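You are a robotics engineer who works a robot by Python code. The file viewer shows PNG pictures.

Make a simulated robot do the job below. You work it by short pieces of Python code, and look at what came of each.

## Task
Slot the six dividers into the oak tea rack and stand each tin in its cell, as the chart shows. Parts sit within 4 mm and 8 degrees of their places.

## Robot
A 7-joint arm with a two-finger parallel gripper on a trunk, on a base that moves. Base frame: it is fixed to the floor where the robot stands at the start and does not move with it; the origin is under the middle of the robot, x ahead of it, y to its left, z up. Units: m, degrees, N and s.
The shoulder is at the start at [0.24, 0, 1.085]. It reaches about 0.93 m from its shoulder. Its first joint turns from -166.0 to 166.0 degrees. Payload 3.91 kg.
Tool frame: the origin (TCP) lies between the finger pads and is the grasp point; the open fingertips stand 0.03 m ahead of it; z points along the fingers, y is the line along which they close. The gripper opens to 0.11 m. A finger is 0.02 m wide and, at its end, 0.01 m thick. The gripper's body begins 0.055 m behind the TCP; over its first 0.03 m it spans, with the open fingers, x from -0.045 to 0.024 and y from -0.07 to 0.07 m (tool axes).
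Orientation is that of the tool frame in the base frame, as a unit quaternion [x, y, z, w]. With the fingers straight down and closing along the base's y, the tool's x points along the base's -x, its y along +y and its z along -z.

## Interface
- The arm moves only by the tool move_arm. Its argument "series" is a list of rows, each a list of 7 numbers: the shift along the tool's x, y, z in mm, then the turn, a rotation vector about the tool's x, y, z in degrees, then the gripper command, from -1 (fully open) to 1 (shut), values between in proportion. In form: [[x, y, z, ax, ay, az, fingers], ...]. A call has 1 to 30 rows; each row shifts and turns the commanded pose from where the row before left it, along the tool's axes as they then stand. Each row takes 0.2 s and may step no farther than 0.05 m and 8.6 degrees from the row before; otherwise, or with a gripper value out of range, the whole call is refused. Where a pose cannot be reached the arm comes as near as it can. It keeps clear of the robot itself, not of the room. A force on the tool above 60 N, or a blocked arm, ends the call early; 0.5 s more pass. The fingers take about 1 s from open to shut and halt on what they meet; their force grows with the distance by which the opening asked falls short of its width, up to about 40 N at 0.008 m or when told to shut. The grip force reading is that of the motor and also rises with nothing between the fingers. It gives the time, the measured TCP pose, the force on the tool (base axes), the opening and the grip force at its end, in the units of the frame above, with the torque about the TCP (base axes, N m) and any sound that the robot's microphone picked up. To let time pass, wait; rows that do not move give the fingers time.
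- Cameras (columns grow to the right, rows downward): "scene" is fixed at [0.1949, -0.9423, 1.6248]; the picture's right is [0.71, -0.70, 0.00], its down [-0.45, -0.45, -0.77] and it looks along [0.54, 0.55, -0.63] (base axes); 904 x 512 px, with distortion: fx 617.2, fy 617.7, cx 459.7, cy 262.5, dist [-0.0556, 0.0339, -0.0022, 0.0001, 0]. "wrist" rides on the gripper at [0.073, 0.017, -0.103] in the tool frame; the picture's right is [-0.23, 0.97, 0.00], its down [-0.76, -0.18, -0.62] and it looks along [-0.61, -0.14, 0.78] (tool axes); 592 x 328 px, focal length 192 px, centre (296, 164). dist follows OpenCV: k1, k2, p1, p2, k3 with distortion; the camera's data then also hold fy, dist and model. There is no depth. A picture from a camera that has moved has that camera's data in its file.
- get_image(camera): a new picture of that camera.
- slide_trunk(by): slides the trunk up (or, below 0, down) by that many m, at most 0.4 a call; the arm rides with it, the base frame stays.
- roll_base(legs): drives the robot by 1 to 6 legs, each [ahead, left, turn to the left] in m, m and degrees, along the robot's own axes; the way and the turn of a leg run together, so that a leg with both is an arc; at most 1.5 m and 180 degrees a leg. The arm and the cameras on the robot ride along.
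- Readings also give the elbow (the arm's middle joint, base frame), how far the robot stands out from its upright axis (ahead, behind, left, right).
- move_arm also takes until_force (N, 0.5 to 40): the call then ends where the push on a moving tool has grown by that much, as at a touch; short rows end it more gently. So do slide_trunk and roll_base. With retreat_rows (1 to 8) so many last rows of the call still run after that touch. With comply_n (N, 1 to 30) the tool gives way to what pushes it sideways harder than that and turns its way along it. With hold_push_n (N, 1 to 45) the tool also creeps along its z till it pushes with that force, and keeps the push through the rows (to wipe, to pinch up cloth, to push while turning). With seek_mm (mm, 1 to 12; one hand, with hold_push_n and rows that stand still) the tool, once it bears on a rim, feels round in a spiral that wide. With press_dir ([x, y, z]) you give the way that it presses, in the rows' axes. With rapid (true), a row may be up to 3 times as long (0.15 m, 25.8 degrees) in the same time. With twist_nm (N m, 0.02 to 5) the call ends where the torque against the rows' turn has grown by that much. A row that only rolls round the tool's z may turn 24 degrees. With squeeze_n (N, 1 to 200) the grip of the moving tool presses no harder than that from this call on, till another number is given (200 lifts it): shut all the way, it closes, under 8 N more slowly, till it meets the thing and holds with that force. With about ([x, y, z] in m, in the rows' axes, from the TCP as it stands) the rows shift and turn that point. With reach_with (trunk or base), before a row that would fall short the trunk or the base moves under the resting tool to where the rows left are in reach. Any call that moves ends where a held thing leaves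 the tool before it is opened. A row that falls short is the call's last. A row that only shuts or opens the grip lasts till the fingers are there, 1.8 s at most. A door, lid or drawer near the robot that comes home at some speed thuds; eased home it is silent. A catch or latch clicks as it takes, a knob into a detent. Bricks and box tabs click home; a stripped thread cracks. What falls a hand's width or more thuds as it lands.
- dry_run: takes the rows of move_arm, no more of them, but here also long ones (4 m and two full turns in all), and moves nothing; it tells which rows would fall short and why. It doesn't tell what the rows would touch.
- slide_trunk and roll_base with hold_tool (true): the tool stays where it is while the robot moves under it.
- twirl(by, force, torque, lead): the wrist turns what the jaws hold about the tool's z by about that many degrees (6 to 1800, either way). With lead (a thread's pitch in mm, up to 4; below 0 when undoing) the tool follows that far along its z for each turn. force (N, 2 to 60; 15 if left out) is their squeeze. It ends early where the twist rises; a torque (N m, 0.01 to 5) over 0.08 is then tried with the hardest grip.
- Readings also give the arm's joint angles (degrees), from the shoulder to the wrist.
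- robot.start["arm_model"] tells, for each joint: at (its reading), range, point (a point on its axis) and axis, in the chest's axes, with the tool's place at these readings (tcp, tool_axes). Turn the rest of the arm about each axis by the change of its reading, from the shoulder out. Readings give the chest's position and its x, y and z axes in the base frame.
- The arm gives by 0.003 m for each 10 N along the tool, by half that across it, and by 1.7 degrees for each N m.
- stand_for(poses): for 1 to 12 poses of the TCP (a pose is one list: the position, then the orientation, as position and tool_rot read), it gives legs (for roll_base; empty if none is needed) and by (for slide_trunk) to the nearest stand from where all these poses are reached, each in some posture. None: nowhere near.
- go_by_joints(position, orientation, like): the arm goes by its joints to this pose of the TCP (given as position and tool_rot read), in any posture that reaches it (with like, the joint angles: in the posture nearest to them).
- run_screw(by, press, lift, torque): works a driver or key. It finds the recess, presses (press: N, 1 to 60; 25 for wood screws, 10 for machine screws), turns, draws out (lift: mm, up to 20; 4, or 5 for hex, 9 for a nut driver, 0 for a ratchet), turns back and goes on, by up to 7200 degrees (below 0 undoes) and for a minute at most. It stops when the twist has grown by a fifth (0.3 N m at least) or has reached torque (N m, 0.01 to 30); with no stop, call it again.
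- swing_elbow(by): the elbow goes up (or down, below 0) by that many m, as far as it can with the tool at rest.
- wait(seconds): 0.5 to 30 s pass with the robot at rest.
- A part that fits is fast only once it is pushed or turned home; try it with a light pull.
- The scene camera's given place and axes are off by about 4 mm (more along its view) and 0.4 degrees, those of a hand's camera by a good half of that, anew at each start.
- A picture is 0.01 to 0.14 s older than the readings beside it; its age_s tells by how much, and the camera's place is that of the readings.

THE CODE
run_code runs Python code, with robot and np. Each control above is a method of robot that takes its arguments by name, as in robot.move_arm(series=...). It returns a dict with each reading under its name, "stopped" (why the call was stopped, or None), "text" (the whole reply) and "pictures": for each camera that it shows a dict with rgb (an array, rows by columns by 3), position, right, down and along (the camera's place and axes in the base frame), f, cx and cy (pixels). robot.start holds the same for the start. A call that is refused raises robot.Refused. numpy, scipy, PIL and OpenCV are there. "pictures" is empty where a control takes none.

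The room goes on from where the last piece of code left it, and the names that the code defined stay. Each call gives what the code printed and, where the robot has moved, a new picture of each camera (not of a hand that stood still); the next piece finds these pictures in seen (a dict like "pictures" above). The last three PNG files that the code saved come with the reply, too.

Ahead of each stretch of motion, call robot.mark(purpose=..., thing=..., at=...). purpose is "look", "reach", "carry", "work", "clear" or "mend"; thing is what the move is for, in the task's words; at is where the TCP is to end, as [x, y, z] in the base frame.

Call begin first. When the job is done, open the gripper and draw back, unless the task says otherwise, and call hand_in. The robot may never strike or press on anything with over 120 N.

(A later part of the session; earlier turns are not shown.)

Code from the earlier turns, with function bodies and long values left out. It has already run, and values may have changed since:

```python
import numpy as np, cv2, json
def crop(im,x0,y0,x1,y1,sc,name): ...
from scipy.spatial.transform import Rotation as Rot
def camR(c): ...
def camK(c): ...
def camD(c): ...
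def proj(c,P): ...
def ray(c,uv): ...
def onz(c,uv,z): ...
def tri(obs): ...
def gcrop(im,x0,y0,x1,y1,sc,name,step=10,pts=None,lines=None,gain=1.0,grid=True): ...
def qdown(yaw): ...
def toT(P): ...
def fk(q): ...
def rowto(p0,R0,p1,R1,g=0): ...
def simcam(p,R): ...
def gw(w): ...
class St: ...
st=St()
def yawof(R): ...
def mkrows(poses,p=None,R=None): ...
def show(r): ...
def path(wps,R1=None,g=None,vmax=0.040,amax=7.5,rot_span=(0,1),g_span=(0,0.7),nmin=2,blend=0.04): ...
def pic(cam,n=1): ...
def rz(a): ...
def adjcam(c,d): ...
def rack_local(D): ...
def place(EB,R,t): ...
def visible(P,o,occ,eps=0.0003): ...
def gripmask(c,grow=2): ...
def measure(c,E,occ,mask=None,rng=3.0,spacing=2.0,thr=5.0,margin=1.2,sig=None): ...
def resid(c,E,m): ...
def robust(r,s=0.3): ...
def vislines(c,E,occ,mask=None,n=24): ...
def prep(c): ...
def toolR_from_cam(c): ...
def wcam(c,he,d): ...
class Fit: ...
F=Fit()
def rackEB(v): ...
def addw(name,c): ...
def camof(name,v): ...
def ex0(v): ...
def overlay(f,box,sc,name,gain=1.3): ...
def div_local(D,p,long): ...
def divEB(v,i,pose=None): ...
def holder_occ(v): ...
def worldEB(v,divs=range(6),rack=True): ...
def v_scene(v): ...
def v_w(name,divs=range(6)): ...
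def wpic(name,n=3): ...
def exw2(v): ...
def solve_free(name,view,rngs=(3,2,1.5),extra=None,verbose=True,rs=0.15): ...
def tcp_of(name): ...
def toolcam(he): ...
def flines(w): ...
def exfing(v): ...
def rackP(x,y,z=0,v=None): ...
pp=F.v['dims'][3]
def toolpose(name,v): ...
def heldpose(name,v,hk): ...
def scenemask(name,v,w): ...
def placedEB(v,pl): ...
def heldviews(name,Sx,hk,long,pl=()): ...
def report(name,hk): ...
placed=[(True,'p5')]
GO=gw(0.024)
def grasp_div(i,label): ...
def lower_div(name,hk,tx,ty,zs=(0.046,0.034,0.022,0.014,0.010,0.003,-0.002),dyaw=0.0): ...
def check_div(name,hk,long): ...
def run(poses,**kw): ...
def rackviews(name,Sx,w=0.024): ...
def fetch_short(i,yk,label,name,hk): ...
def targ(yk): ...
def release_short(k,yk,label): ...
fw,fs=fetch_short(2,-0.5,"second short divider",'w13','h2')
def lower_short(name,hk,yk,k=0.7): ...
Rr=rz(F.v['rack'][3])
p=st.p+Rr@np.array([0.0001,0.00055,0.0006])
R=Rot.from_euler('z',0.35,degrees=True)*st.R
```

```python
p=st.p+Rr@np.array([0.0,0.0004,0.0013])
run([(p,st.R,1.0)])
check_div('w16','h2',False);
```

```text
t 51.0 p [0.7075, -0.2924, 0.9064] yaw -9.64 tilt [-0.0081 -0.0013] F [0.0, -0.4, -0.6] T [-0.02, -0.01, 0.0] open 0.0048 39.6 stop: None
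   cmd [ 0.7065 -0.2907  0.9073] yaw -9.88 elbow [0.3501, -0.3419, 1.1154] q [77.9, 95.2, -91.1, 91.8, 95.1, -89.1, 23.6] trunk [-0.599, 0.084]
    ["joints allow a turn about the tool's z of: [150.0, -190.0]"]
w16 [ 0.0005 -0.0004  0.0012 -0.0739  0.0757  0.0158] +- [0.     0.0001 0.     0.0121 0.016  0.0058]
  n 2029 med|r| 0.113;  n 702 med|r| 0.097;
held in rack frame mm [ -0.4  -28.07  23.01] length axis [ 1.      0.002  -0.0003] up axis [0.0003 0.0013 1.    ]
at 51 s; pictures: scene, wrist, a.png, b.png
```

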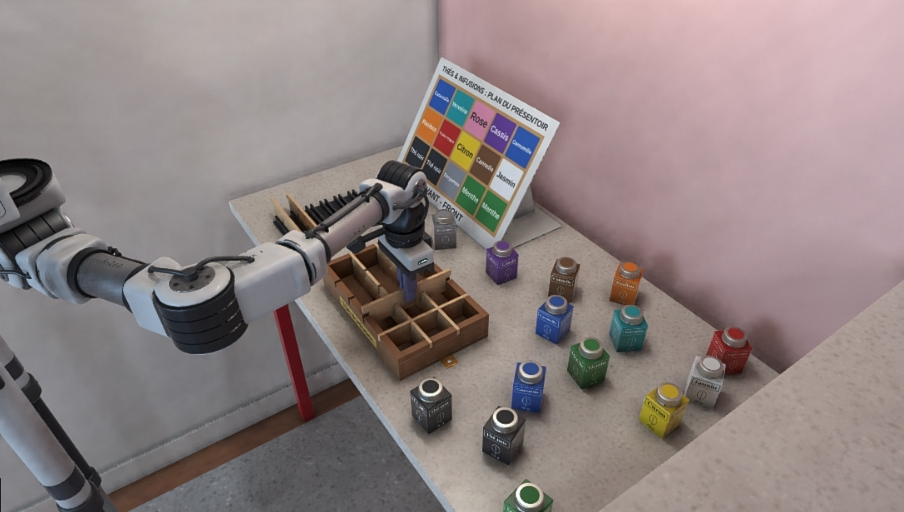

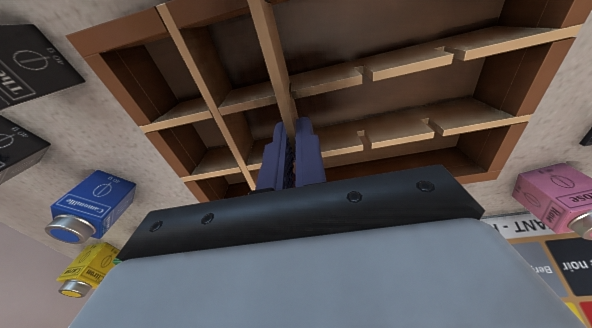

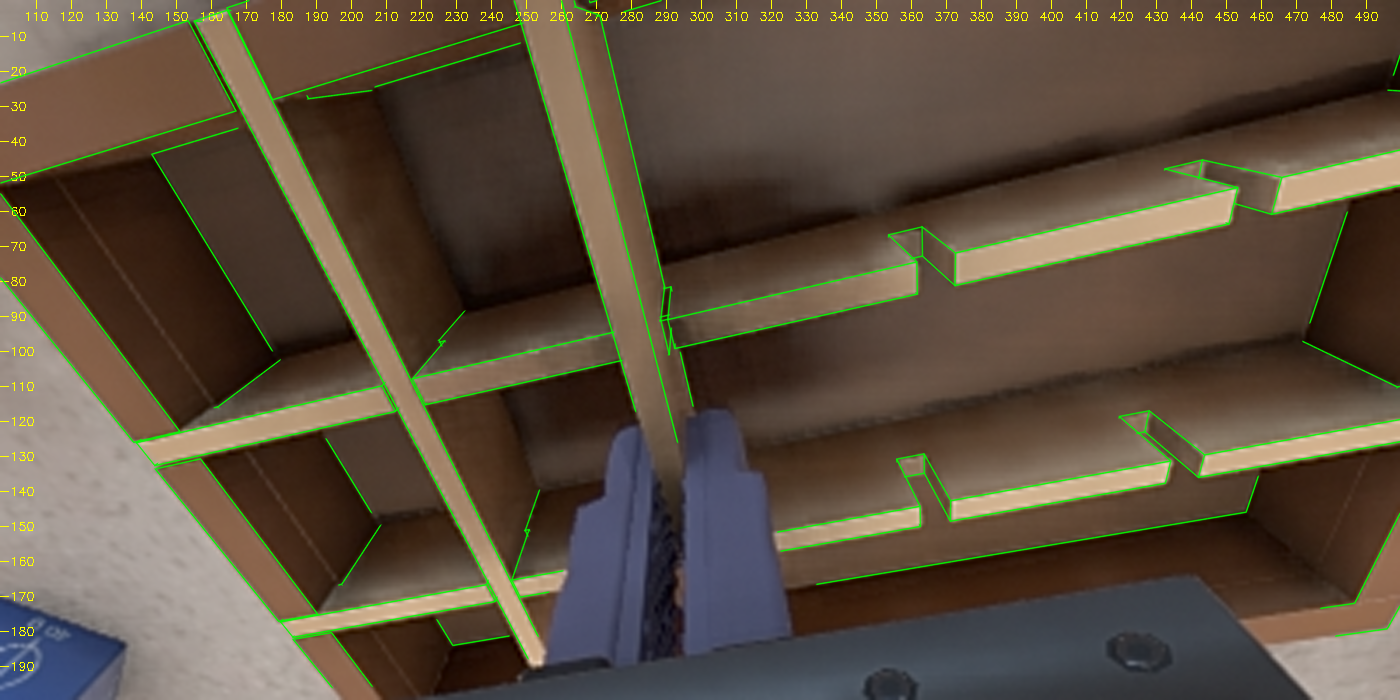

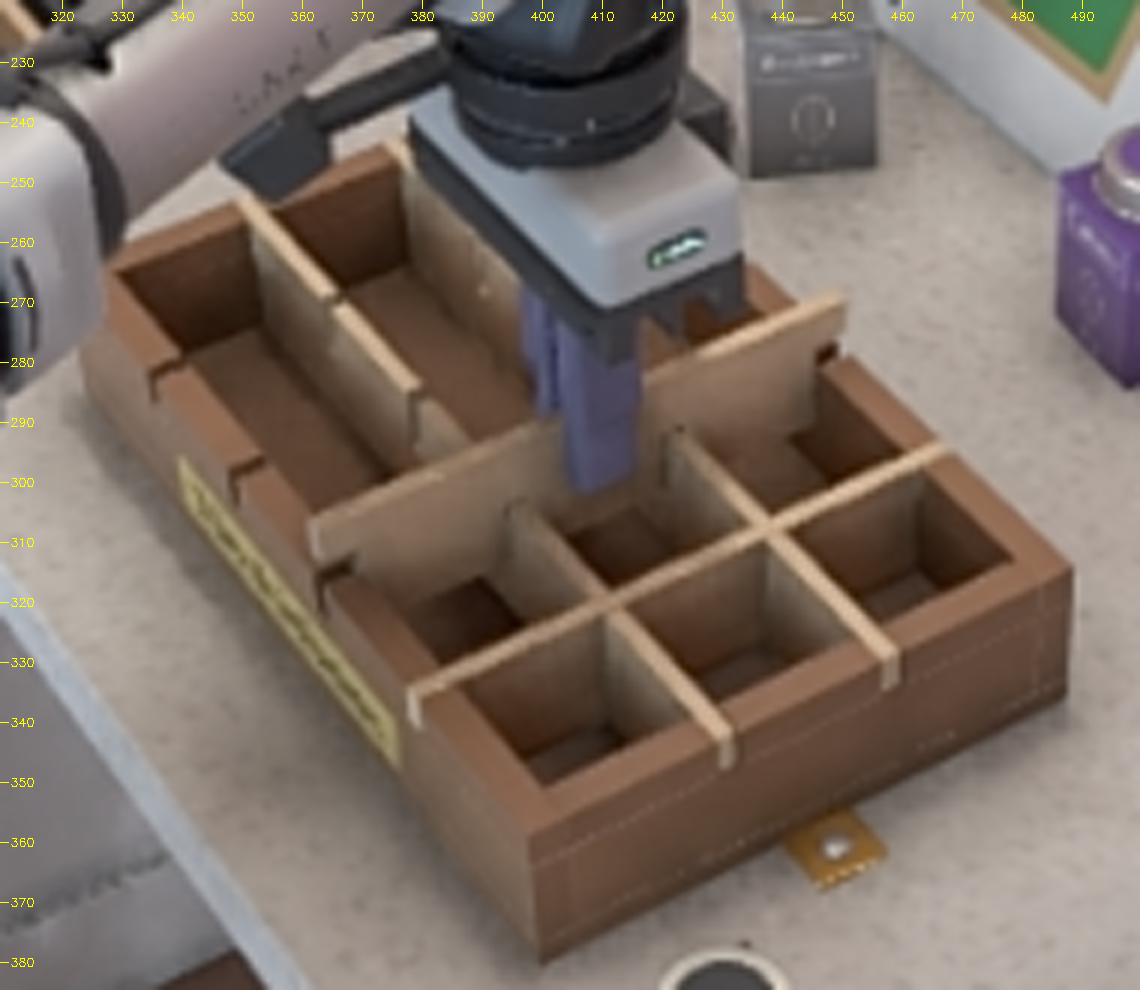

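```python
p=st.p+Rr@np.array([0.0,0.00055,0.0])
run([(p,st.R,1.0)])
tl,Rl=check_div('w17','h2',False)
if abs(tl[1]-targ(-.5)[1])<0.0003:
    z0=tl[2]; p=st.p.copy()
    r=run([(p+[0,0,-(z0-z)],st.R,1.0) for z in (0.019,0.014,0.010,0.004)],until_force=5)
    if r['stopped'] is None:
        r=run([(p+[0,0,-(z0-0.001)],st.R,1.0),(p+[0,0,-(z0+0.0013)],st.R,1.0)])
    check_div('w18','h2',False)
```

```text
t 51.6 p [0.7057, -0.2892, 0.9053] yaw -9.64 tilt [-0.0081 -0.0013] F [0.5, -0.4, -0.1] T [-0.03, -0.06, 0.04] open 0.0048 40.4 stop: None
   cmd [ 0.7066 -0.2902  0.9073] yaw -9.88 elbow [0.3501, -0.3419, 1.1154] q [77.8, 95.2, -91.1, 92.0, 95.1, -89.1, 23.8] trunk [-0.599, 0.084]
    ["joints allow a turn about the tool's z of: [150.0, -190.0]"]
w17 [-0.0003 -0.      0.0006 -0.1852  0.0332  0.0877] +- [0.     0.0001 0.     0.012  0.0159 0.0059]
  n 2026 med|r| 0.109;  n 704 med|r| 0.090;
held in rack frame mm [ -0.45 -26.76  23.13] length axis [1.     0.0023 0.0006] up axis [-0.0006  0.0022  1.    ]
at 52 s; pictures: scene, wrist, a.png, b.png
```

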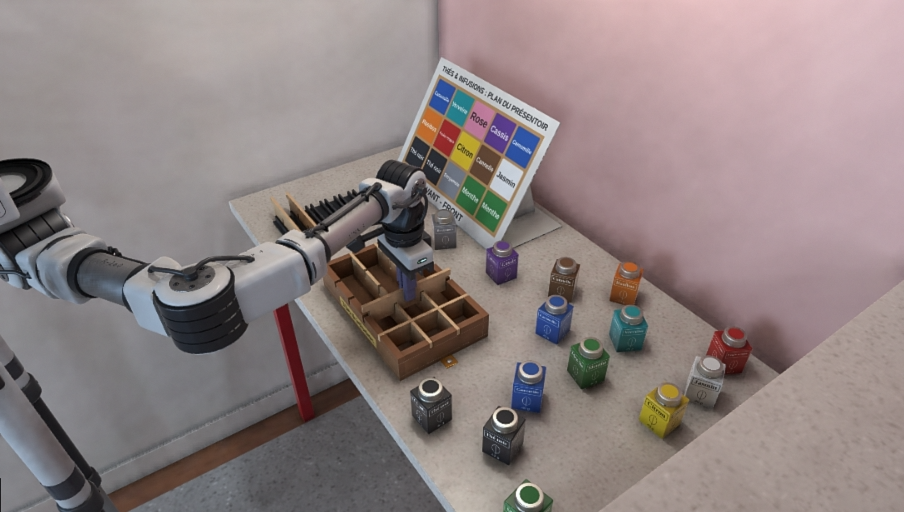

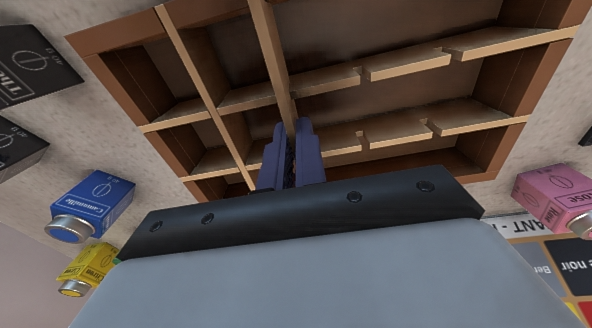

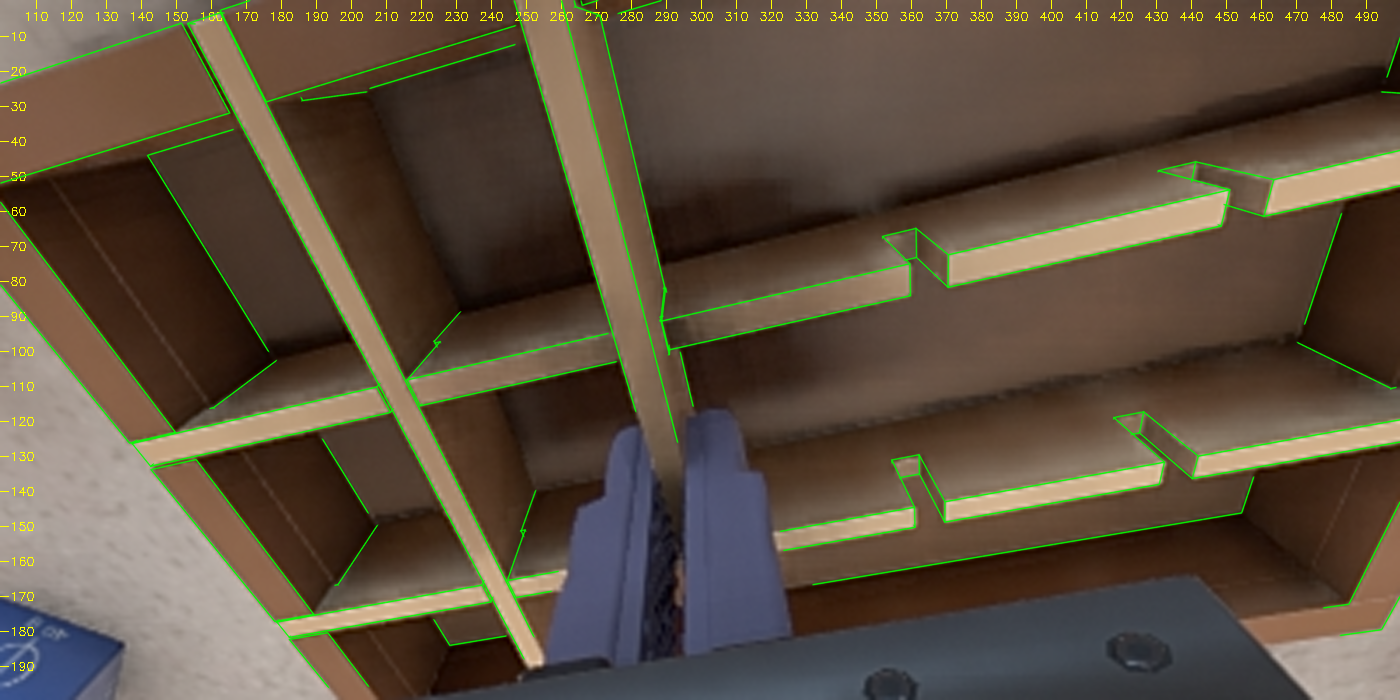

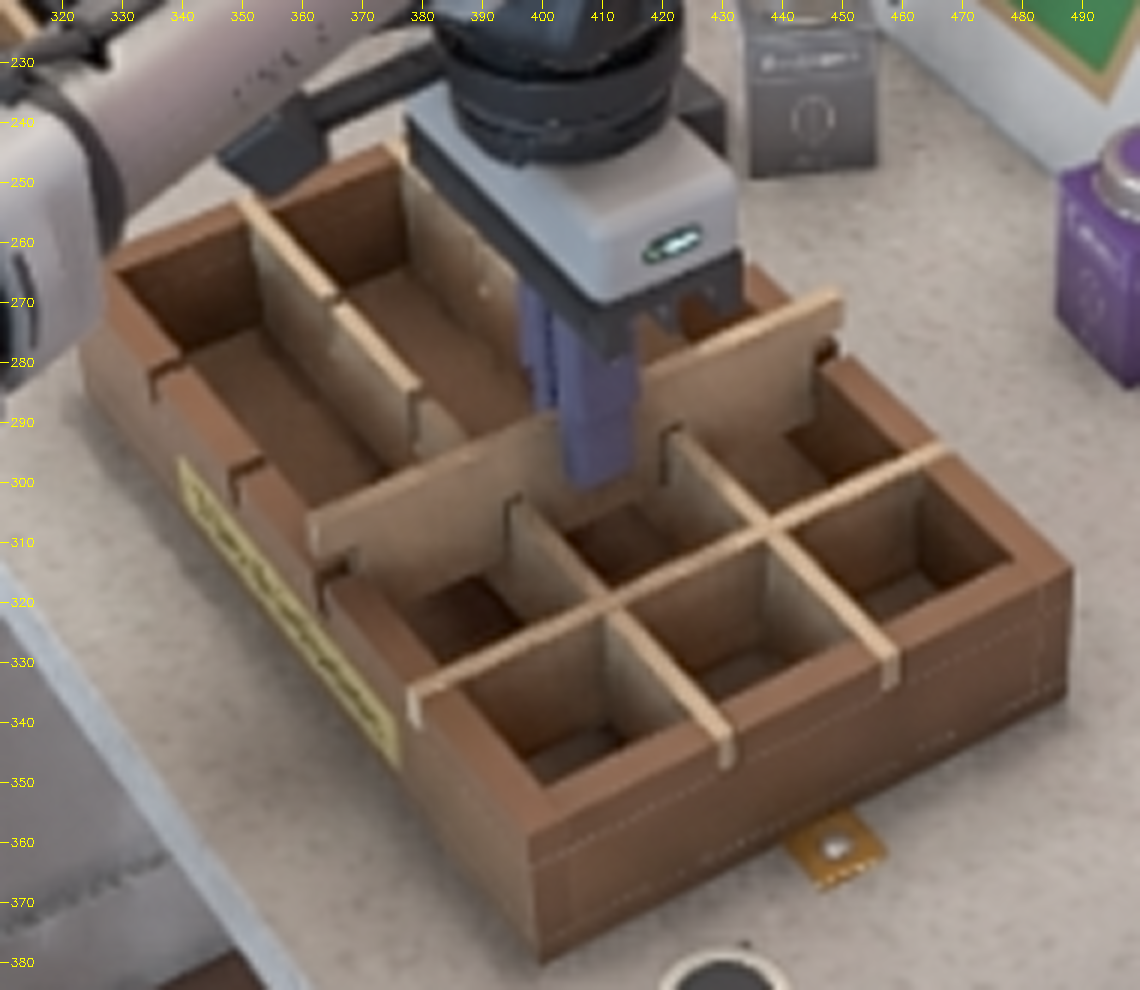

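```python
def settle(t=0.5):
    r=robot.wait(seconds=t); st.r=r; return r
settle()
tl,Rl=check_div('w18','h2',False)
tx,ty=targ(-.5)
p=st.p+Rr@np.array([tx-tl[0],ty-tl[1],0]); z0=tl[2]
R=Rot.from_euler('z',-np.degrees(Rl[1,1])*0.5,degrees=True)*st.R
r=run([(p,R,1.0),(p,R,1.0)]+[(p+[0,0,-(z0-z)],R,1.0) for z in (0.020,0.015,0.010,0.004)],until_force=5)
if r['stopped'] is None:
    r=run([(p+[0,0,-(z0-0.001)],R,1.0),(p+[0,0,-(z0+0.0013)],R,1.0),(p+[0,0,-(z0+0.0013)],R,1.0)])
check_div('w19','h2',False);
```

```text
w18 [-0.0003  0.0001  0.0006 -0.1946  0.0344  0.0808] +- [0.     0.0001 0.     0.0117 0.016  0.0057]
  n 2038 med|r| 0.114;  n 707 med|r| 0.090;
held in rack frame mm [ -0.45 -26.72  23.1 ] length axis [1.     0.0022 0.0003] up axis [-0.0003  0.0018  1.    ]
t 53.7 p [0.7062, -0.2907, 0.8861] yaw -9.76 tilt [-0.0063 -0.0035] F [0.0, 0.1, -0.4] T [-0.03, 0.03, -0.02] open 0.0048 40.6 stop: None
   cmd [ 0.7066 -0.291   0.8882] yaw -9.94 elbow [0.3528, -0.3466, 1.1037] q [77.8, 93.5, -92.3, 91.9, 93.4, -88.1, 23.8] trunk [-0.599, 0.084]
    ["joints allow a turn about the tool's z of: [150.0, -190.0]"]
t 54.4 p [0.7068, -0.2907, 0.8824] yaw -9.87 tilt [-0.0042 -0.0016] F [0.2, 0.3, 3.0] T [0.02, -0.08, -0.1] open 0.0048 40.1 stop: None
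   cmd [ 0.7066 -0.291   0.8829] yaw -9.94 elbow [0.3486, -0.3449, 1.101] q [77.9, 93.0, -92.4, 92.0, 93.0, -87.7, 23.8] trunk [-0.599, 0.084]
    ["joints allow a turn about the tool's z of: [150.0, -190.0]"]
w19 [ 0.0014  0.0004  0.0007 -0.0742  0.1573  0.075 ] +- [0.     0.     0.     0.0102 0.0158 0.0046]
  n 2038 med|r| 0.123;  n 605 med|r| 0.088;
held in rack frame mm [ -0.51 -28.     0.16] length axis [ 1.     -0.0002  0.0017] up axis [-0.0017 -0.0001  1.    ]
at 54 s; pictures: scene, wrist, a.png, b.png
```

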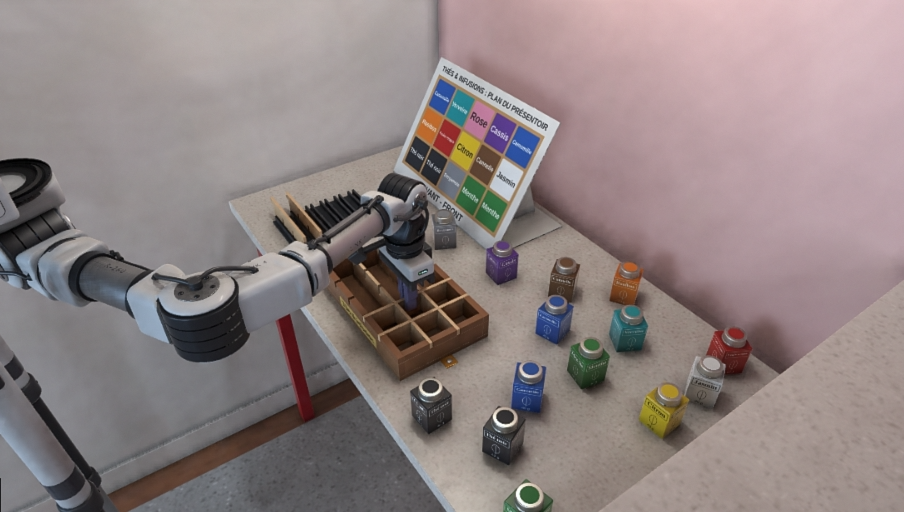

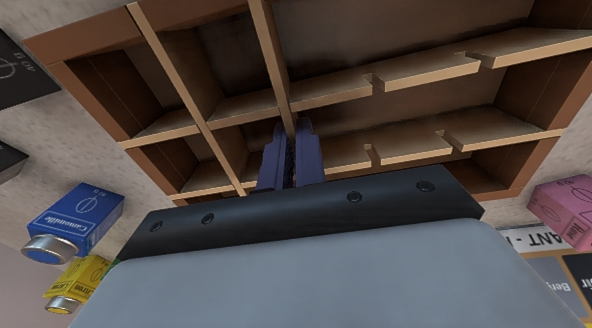

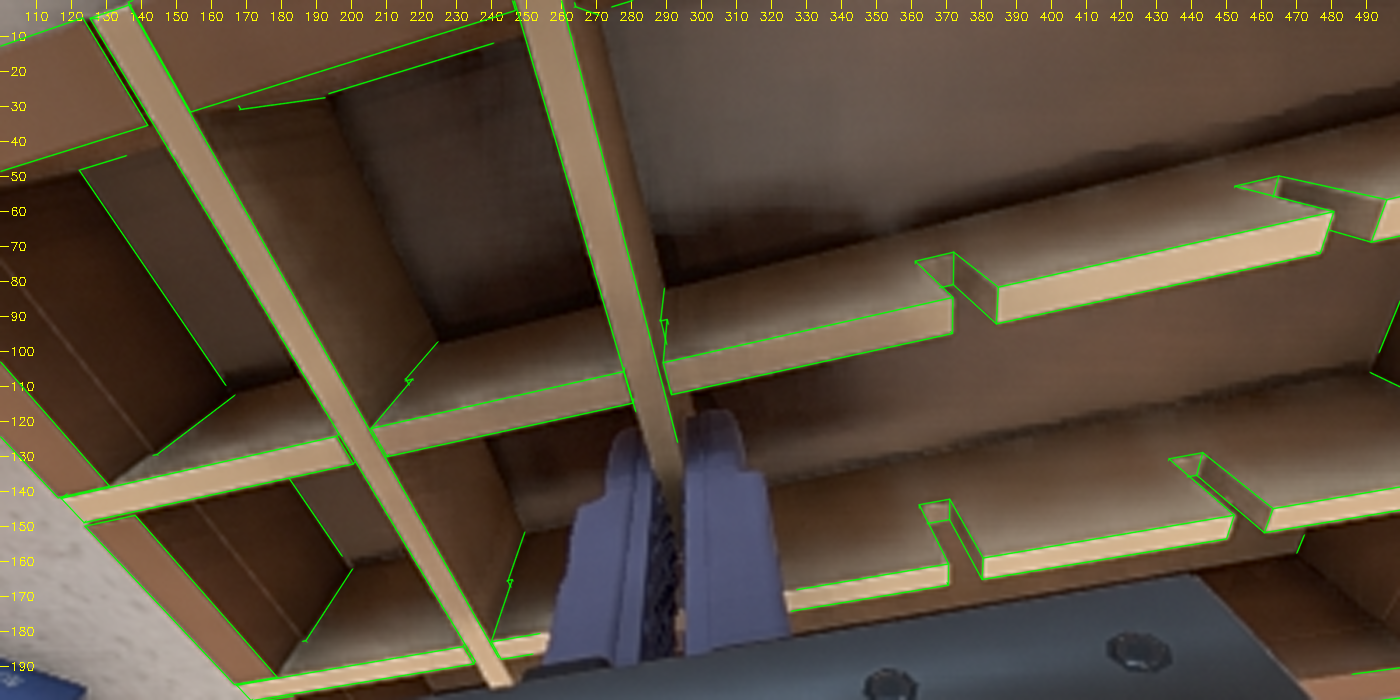

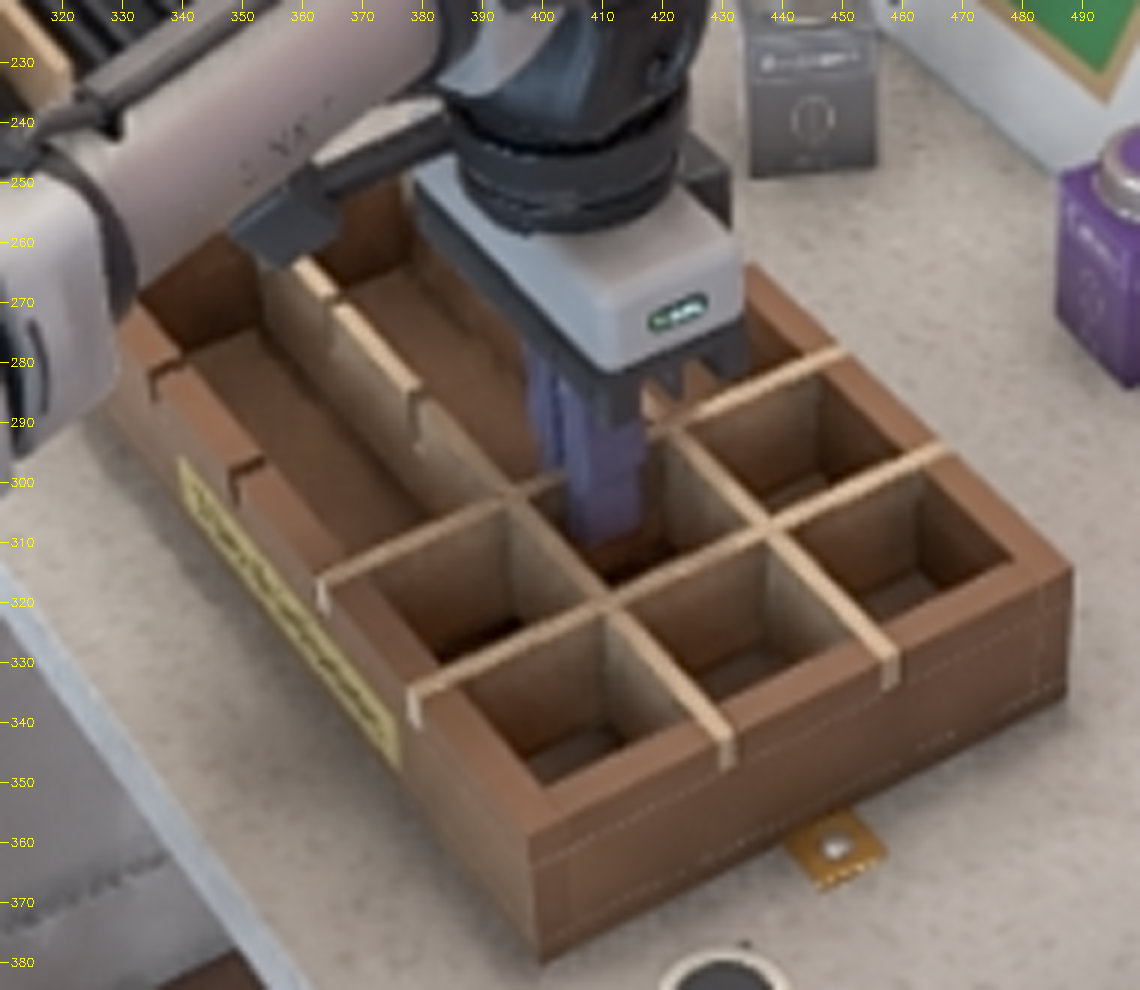

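```python
def fetch_short(i,yk,label,name,hk):
    r=grasp_div(i,label)
    assert 0.003<r['opening']<0.007
    tgt=rackP(0,yk*pp,0.0595)+np.array([-0.0005,0,0])
    robot.mark(purpose="carry",thing=label,at=list(map(float,rackP(0,yk*pp,0.008))))
    p=st.p.copy(); Rp=Rot.from_euler('y',0.3,degrees=True)*qdown(-10.05)
    run(path([p+[0,0,0.085],tgt+[0,0,0.027],tgt],Rp,blend=0.045,vmax=0.035,rot_span=(0.15,0.88)))
    settle()
    W=wpic(name); S=prep(pic('scene',3))
    F.add(hk,[0,-0.0002,0.0083,-0.25,-0.2,0.16],[0.002,0.0003,0.001,0.3,0.4,0.3])
    fw,fs=heldviews(name,S,hk,False,placed)
    F.solve([name],[fw],rngs=(4,3,2),verbose=False)
    F.solve([name,hk],[fw,fs],rngs=(2,1.5),verbose=False); report(name,hk)
    F.solve([name,hk,'p4','p5',placed[-1][1]],[fw,fs],rngs=(1.2,)); report(name,hk); print(targ(yk))
    overlay(fw,(120,0,440,200),4.5,'a.png'); overlay(fs,(310,220,500,385),7,'b.png')
    return fw,fs
release_short('p2',-0.5,"second short divider")
fw,fs=fetch_short(1,0.5,"third short divider",'w20','h1')
```

```text
t 55.6 p [0.7068, -0.2908, 0.8823] yaw -9.98 tilt [-0.002   0.0002] F [-0.6, 0.3, -0.1] T [0.01, 0.02, 0.01] open 0.0236 0.1 stop: None
   cmd [ 0.7066 -0.291   0.8829] yaw -9.94 elbow [0.3488, -0.3441, 1.099] q [78.0, 93.0, -92.4, 92.1, 93.0, -87.7, 23.9] trunk [-0.599, 0.083]
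    ['mean force: [0.11, 0.05, 0.09]', "joints allow a turn about the tool's z of: [150.0, -190.0]"]
t 60.7 p [0.7279, 0.0842, 0.8765] yaw 79.86 tilt [-0.0002 -0.0028] F [-0.6, 0.1, 0.7] T [-0.01, 0.01, 0.0] open 0.005 39.9 stop: None
   cmd [0.7283 0.0842 0.8782] yaw 79.90 elbow [0.5311, -0.2188, 1.0945] q [42.6, 92.2, -91.5, 105.0, 91.6, -88.1, -17.5] trunk [-0.599, 0.083]
    ['mean force: [-0.04, 0.03, -0.28]', "joints allow a turn about the tool's z of: [190.0, -150.0]"]
t 64.9 p [0.717, -0.2382, 0.9309] yaw -9.76 tilt [-0.0058  0.0025] F [0.3, 0.0, -0.4] T [0.01, -0.02, -0.01] open 0.0049 40.3 stop: None
   cmd [ 0.7162 -0.2365  0.9339] yaw -10.05 elbow [0.3704, -0.3372, 1.1267] q [74.5, 96.3, -88.6, 95.4, 96.6, -91.1, 30.8] trunk [-0.599, 0.083]
    ["joints allow a turn about the tool's z of: [150.0, -200.0]"]
held in rack frame mm [ 0.23 26.25 50.29] length axis [ 1.      0.0015 -0.0021] up axis [ 0.0021 -0.0004  1.    ]
w20 [ 0.0011  0.0002  0.0003 -0.145   0.068  -0.0427] +- [0.0001 0.0001 0.     0.0202 0.0225 0.0131]
h1 [ 0.0008 -0.0001  0.0068 -0.2227 -0.2015  0.1633] +- [0.0001 0.0001 0.0001 0.0608 0.1306 0.0595]
p4 [-0.028   0.      0.      0.0165] +- [0.     0.0001 0.0001 0.0161]
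p5 [0.0273 0.0001 0.0002 0.0097] +- [0.0001 0.0001 0.0001 0.022 ]
p2 [ -0.0006  -0.0281  -0.     -90.0804] +- [0.0001 0.0001 0.0001 0.0386]
  n 2034 med|r| 0.110;  n 975 med|r| 0.085;
held in rack frame mm [ 0.13 25.96 50.52] length axis [ 1.      0.0019 -0.0027] up axis [ 0.0027 -0.002   1.    ]
(np.float64(-0.0003500153688392911), np.float64(0.027730175177222482))
at 65 s; pictures: scene, wrist, a.png, b.png
```

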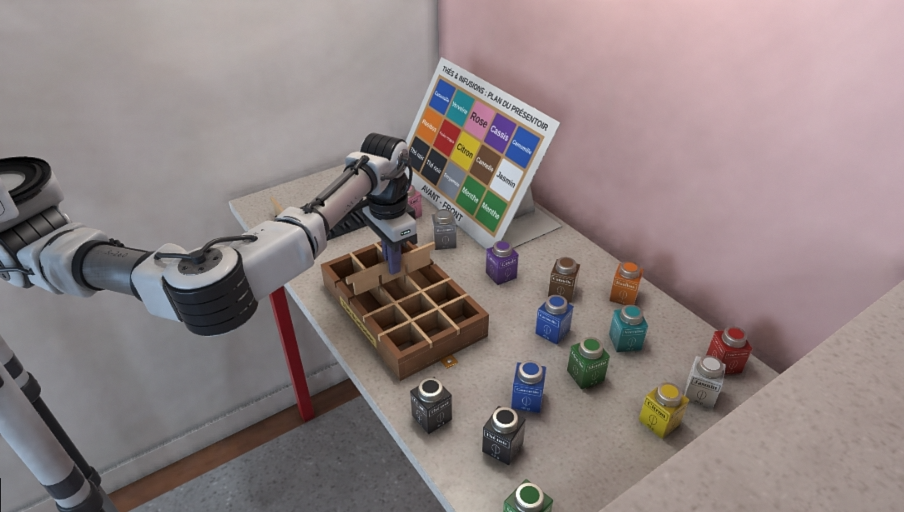

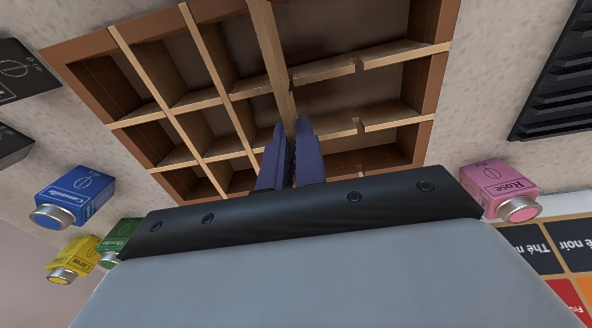

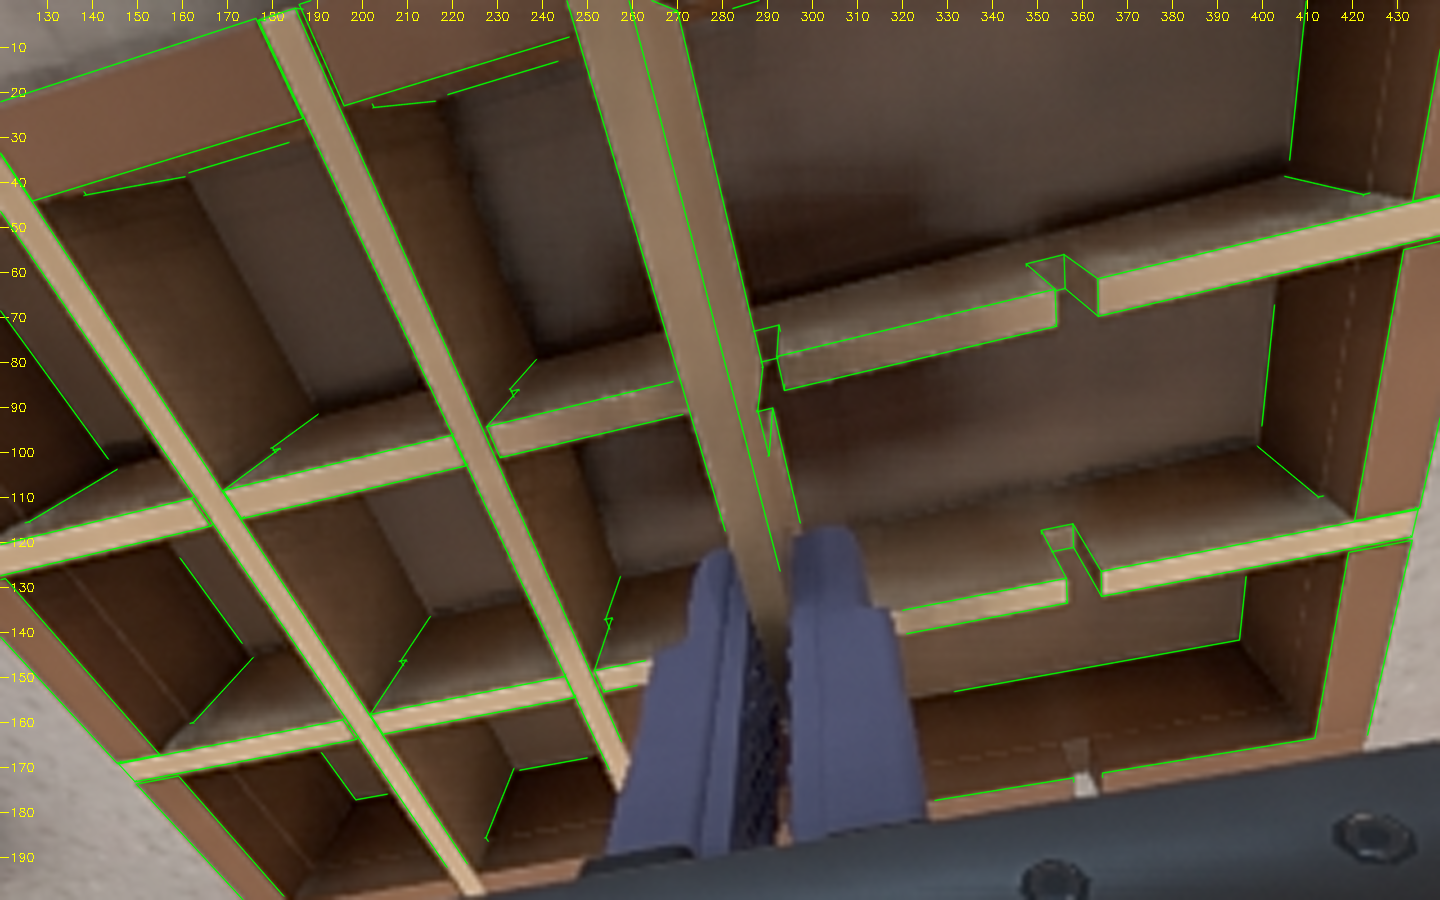

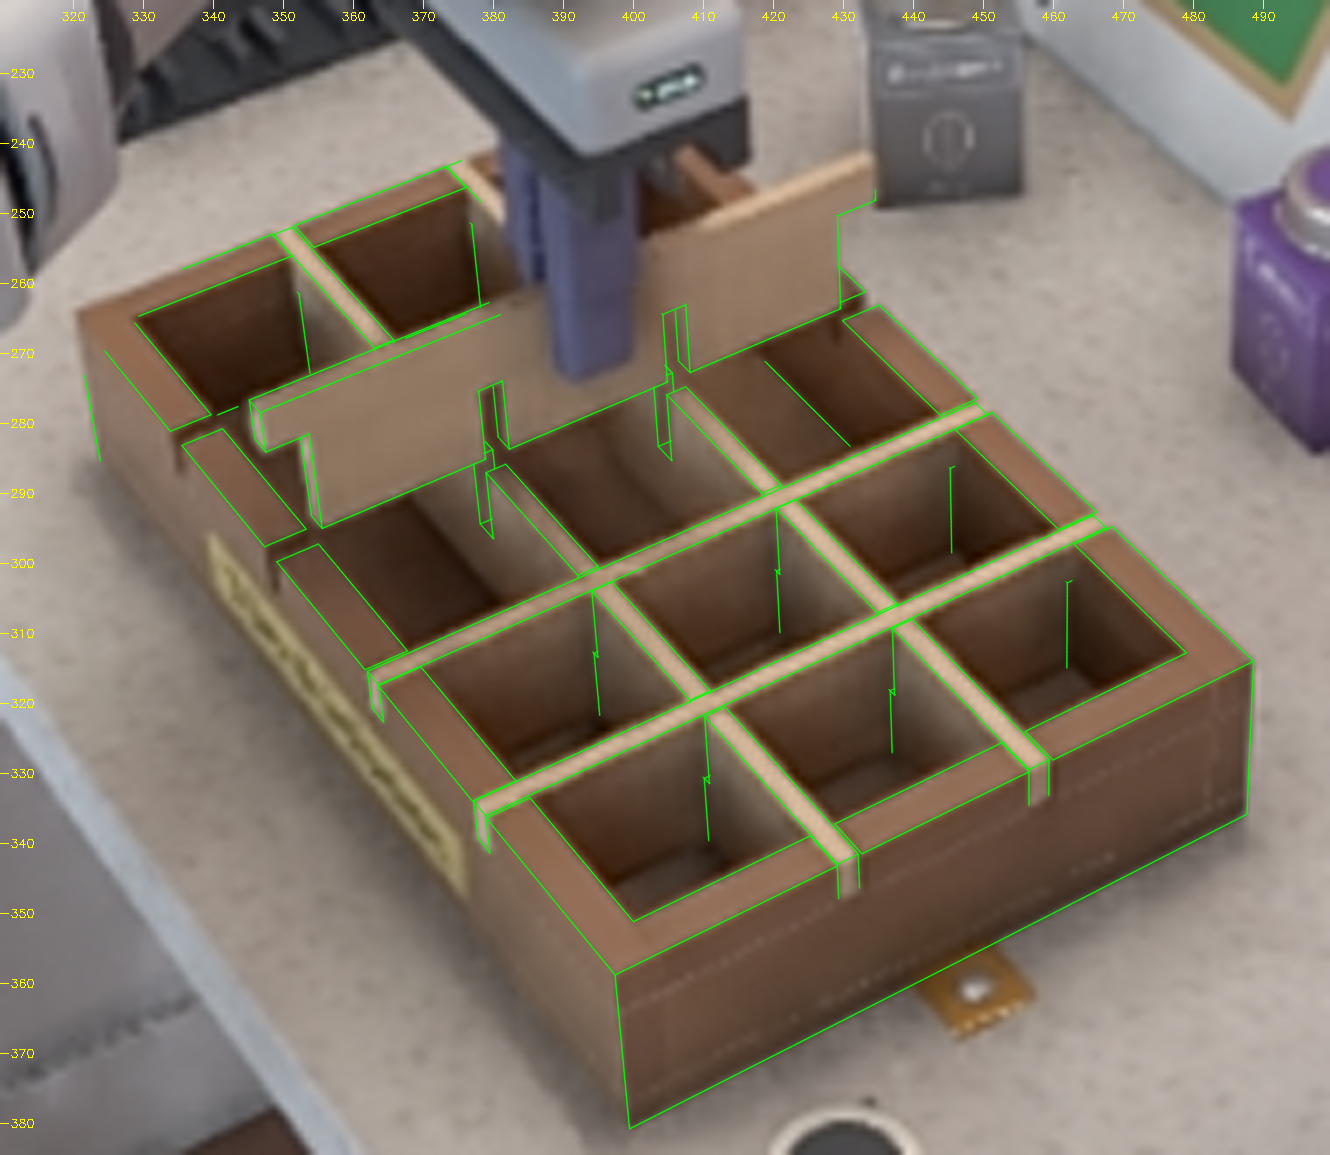

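```python
def insert_short(name,hk,yk):
    tl,Rl=report(name,hk); tx,ty=targ(yk); mid=tl-Rl[:,2]*0.025
    p=st.p+Rr@np.array([tx-mid[0],ty-mid[1],0]); z0=tl[2]; R=st.R
    r=run([(p+[0,0,-0.001],R,1.0),(p+[0,0,-0.003],R,1.0)]+[(p+[0,0,-(z0-z)],R,1.0) for z in (0.043,0.034,0.026)],until_force=5)
    if r['stopped']: check_div(name+'b',hk,False); return False
    settle()
    tl,Rl=check_div(name+'b',hk,False); mid=tl-Rl[:,2]*0.02
    e=np.array([tx-mid[0],ty-mid[1],0]); print('error mm',e*1000)
    p=st.p+Rr@e*0.8; z0=tl[2]
    R=Rot.from_euler('z',-np.degrees(Rl[1,1])*0.5,degrees=True)*st.R
    r=run([(p+[0,0,-0.0005],R,1.0),(p+[0,0,-0.002],R,1.0)]+[(p+[0,0,-(z0-z)],R,1.0) for z in (0.020,0.015,0.010,0.004)],until_force=5)
    ok=r['stopped'] is None
    if ok: r=run([(p+[0,0,-(z0-0.001)],R,1.0),(p+[0,0,-(z0+0.001)],R,1.0),(p+[0,0,-(z0+0.001)],R,1.0)])
    tl,Rl=check_div(name+'c',hk,False)
    return ok and tl[2]<0.0015
print(insert_short('w20','h1',0.5))
```

```text
held in rack frame mm [ 0.13 25.96 50.52] length axis [ 1.      0.0019 -0.0027] up axis [ 0.0027 -0.002   1.    ]
t 67.2 p [0.7174, -0.2345, 0.9072] yaw -9.64 tilt [-0.008   0.0007] F [-1.2, 1.2, -0.9] T [0.02, 0.03, 0.04] open 0.0049 39.7 stop: None
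   cmd [ 0.7161 -0.2348  0.9093] yaw -10.05 elbow [0.3697, -0.3352, 1.1162] q [74.4, 95.5, -91.0, 96.1, 95.6, -88.8, 31.3] trunk [-0.599, 0.083]
    ["joints allow a turn about the tool's z of: [150.0, -200.0]"]
w20b [ 0.0006 -0.0006  0.0003 -0.128   0.0408 -0.004 ] +- [0.0001 0.0001 0.     0.0134 0.0179 0.0073]
  n 2149 med|r| 0.151;  n 935 med|r| 0.103;
held in rack frame mm [-0.45 28.61 25.84] length axis [ 1.      0.0022 -0.0021] up axis [ 0.0021 -0.0032  1.    ]
error mm [ 0.144  -0.9406  0.    ]
t 69.7 p [0.7155, -0.2373, 0.8911] yaw -9.87 tilt [0.0002 0.002 ] F [0.6, -0.7, 0.1] T [-0.05, -0.03, 0.01] open 0.0049 39.8 stop: stopped in row 6: the force on the tool changed by as much as was asked; the commanded pose now lies on the row's line, as far along as the tool got
   cmd [ 0.7161 -0.2355  0.8911] yaw -10.11 elbow [0.3699, -0.3379, 1.1076] q [74.6, 94.0, -91.8, 96.5, 93.8, -87.8, 31.6] trunk [-0.599, 0.084]
    ["joints allow a turn about the tool's z of: [140.0, -200.0]", "stopped in row 6: the force on the tool changed by as much as was asked; the commanded pose now lies on the row's line, as far along as the tool got"]
w20c [ 0.0015 -0.0007  0.001   0.0389  0.0785  0.0712] +- [0.     0.     0.     0.0098 0.0172 0.0067]
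  n 2202 med|r| 0.156;  n 865 med|r| 0.101;
held in rack frame mm [-0.71 27.57 10.85] length axis [1.     0.0011 0.0027] up axis [-0.0027 -0.0052  1.    ]
False
at 70 s; pictures: scene, wrist, a.png, b.png
```

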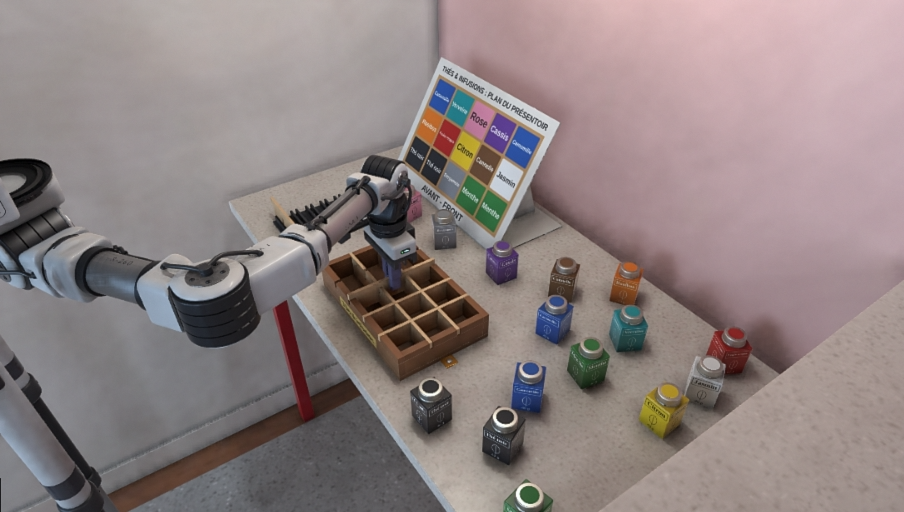

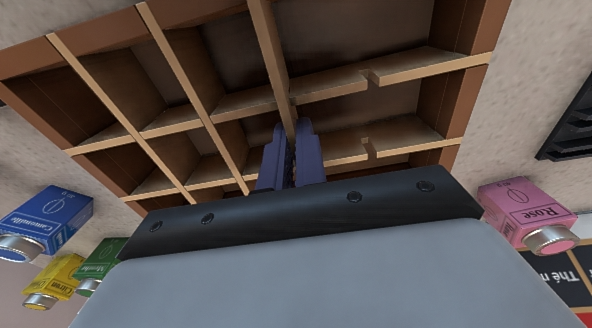

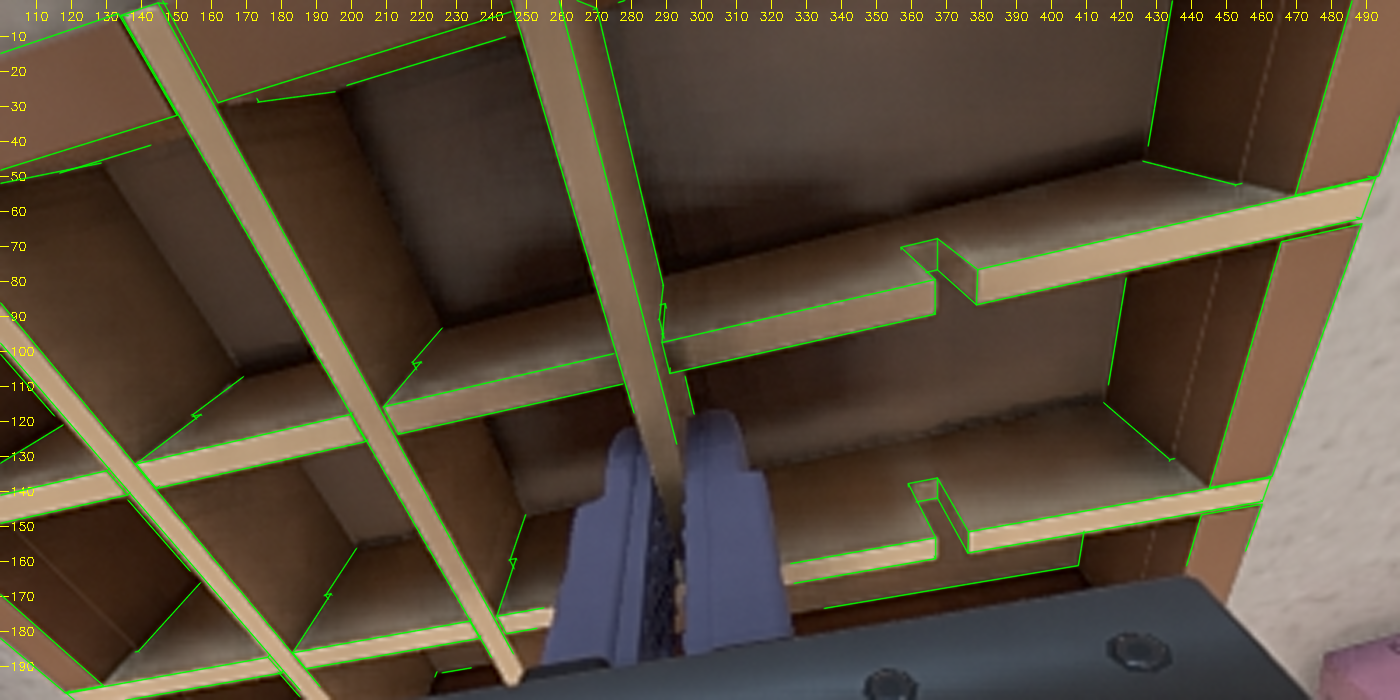

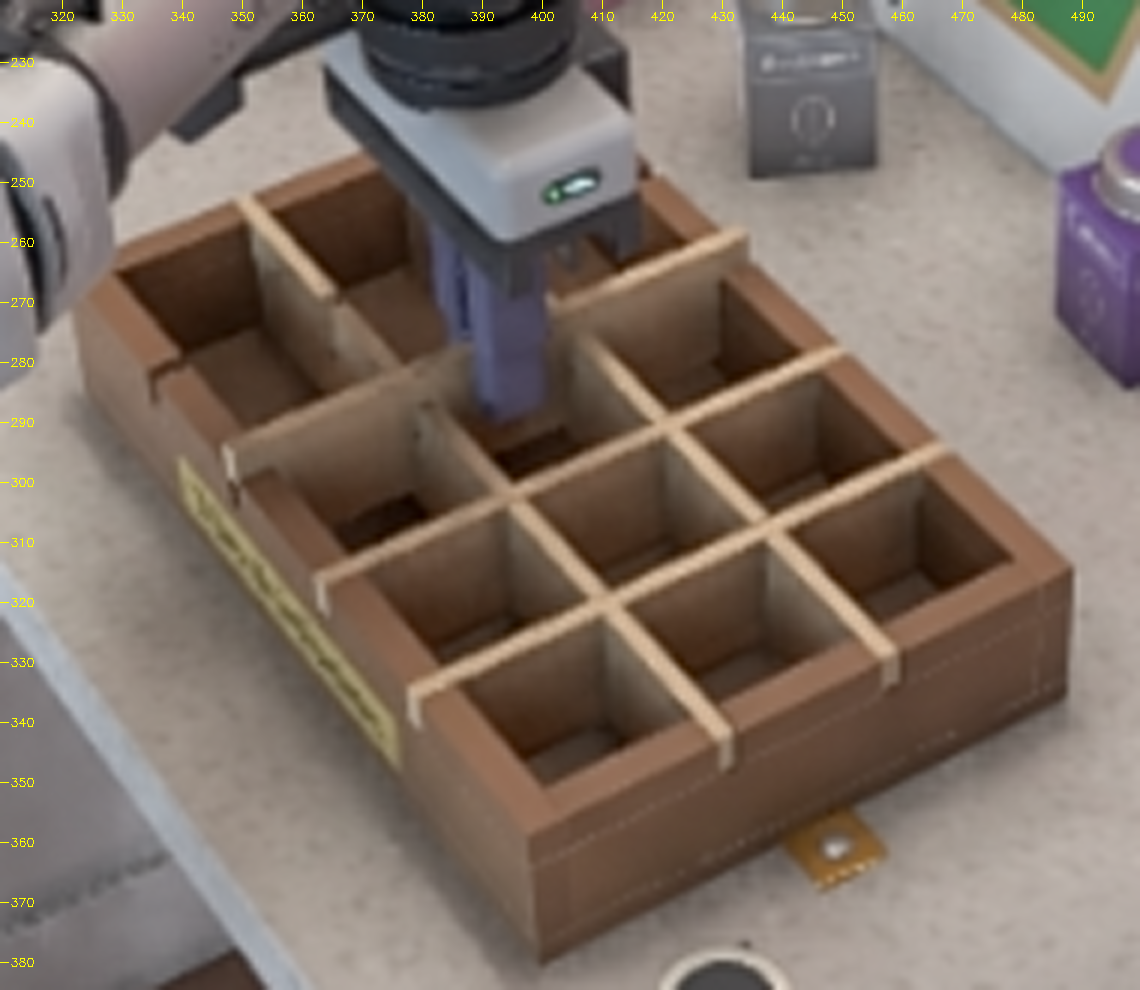

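```python
p=st.p+Rr@np.array([0.0003,0.0001,0]); z0=0.01085
r=run([(p+[0,0,-(z0-z)],st.R,1.0) for z in (0.008,0.004)],until_force=8)
if r['stopped'] is None:
    r=run([(p+[0,0,-(z0-0.001)],st.R,1.0),(p+[0,0,-(z0+0.0008)],st.R,1.0),(p+[0,0,-(z0+0.0008)],st.R,1.0)])
check_div('w21','h1',False);
```

```text
t 70.5 p [0.7175, -0.2362, 0.8865] yaw -9.76 tilt [0.0022 0.0018] F [4.7, -0.1, 1.2] T [0.01, -0.01, 0.0] open 0.0049 39.7 stop: None
   cmd [ 0.7164 -0.2355  0.8842] yaw -10.11 elbow [0.3666, -0.3371, 1.1044] q [74.8, 93.5, -92.1, 96.7, 93.2, -87.4, 31.7] trunk [-0.599, 0.084]
    ["joints allow a turn about the tool's z of: [140.0, -200.0]"]
t 71.1 p [0.7156, -0.2351, 0.8811] yaw -9.87 tilt [0. 0.] F [2.5, -1.5, 2.2] T [-0.06, -0.08, -0.07] open 0.0049 39.9 stop: None
   cmd [ 0.7164 -0.2355  0.8794] yaw -10.11 elbow [0.3679, -0.3351, 1.1024] q [74.6, 93.1, -92.5, 96.6, 92.8, -87.2, 31.8] trunk [-0.599, 0.084]
    ["joints allow a turn about the tool's z of: [140.0, -200.0]"]
w21 [-0.0004 -0.0004  0.0018 -0.1371 -0.0247  0.0095] +- [0.     0.     0.     0.0096 0.0166 0.0065]
  n 2142 med|r| 0.169;  n 821 med|r| 0.105;
held in rack frame mm [-0.67 27.97  0.06] length axis [ 1.     -0.0008  0.0053] up axis [-0.0053 -0.0021  1.    ]
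at 71 s; pictures: scene, wrist, a.png, b.png
```

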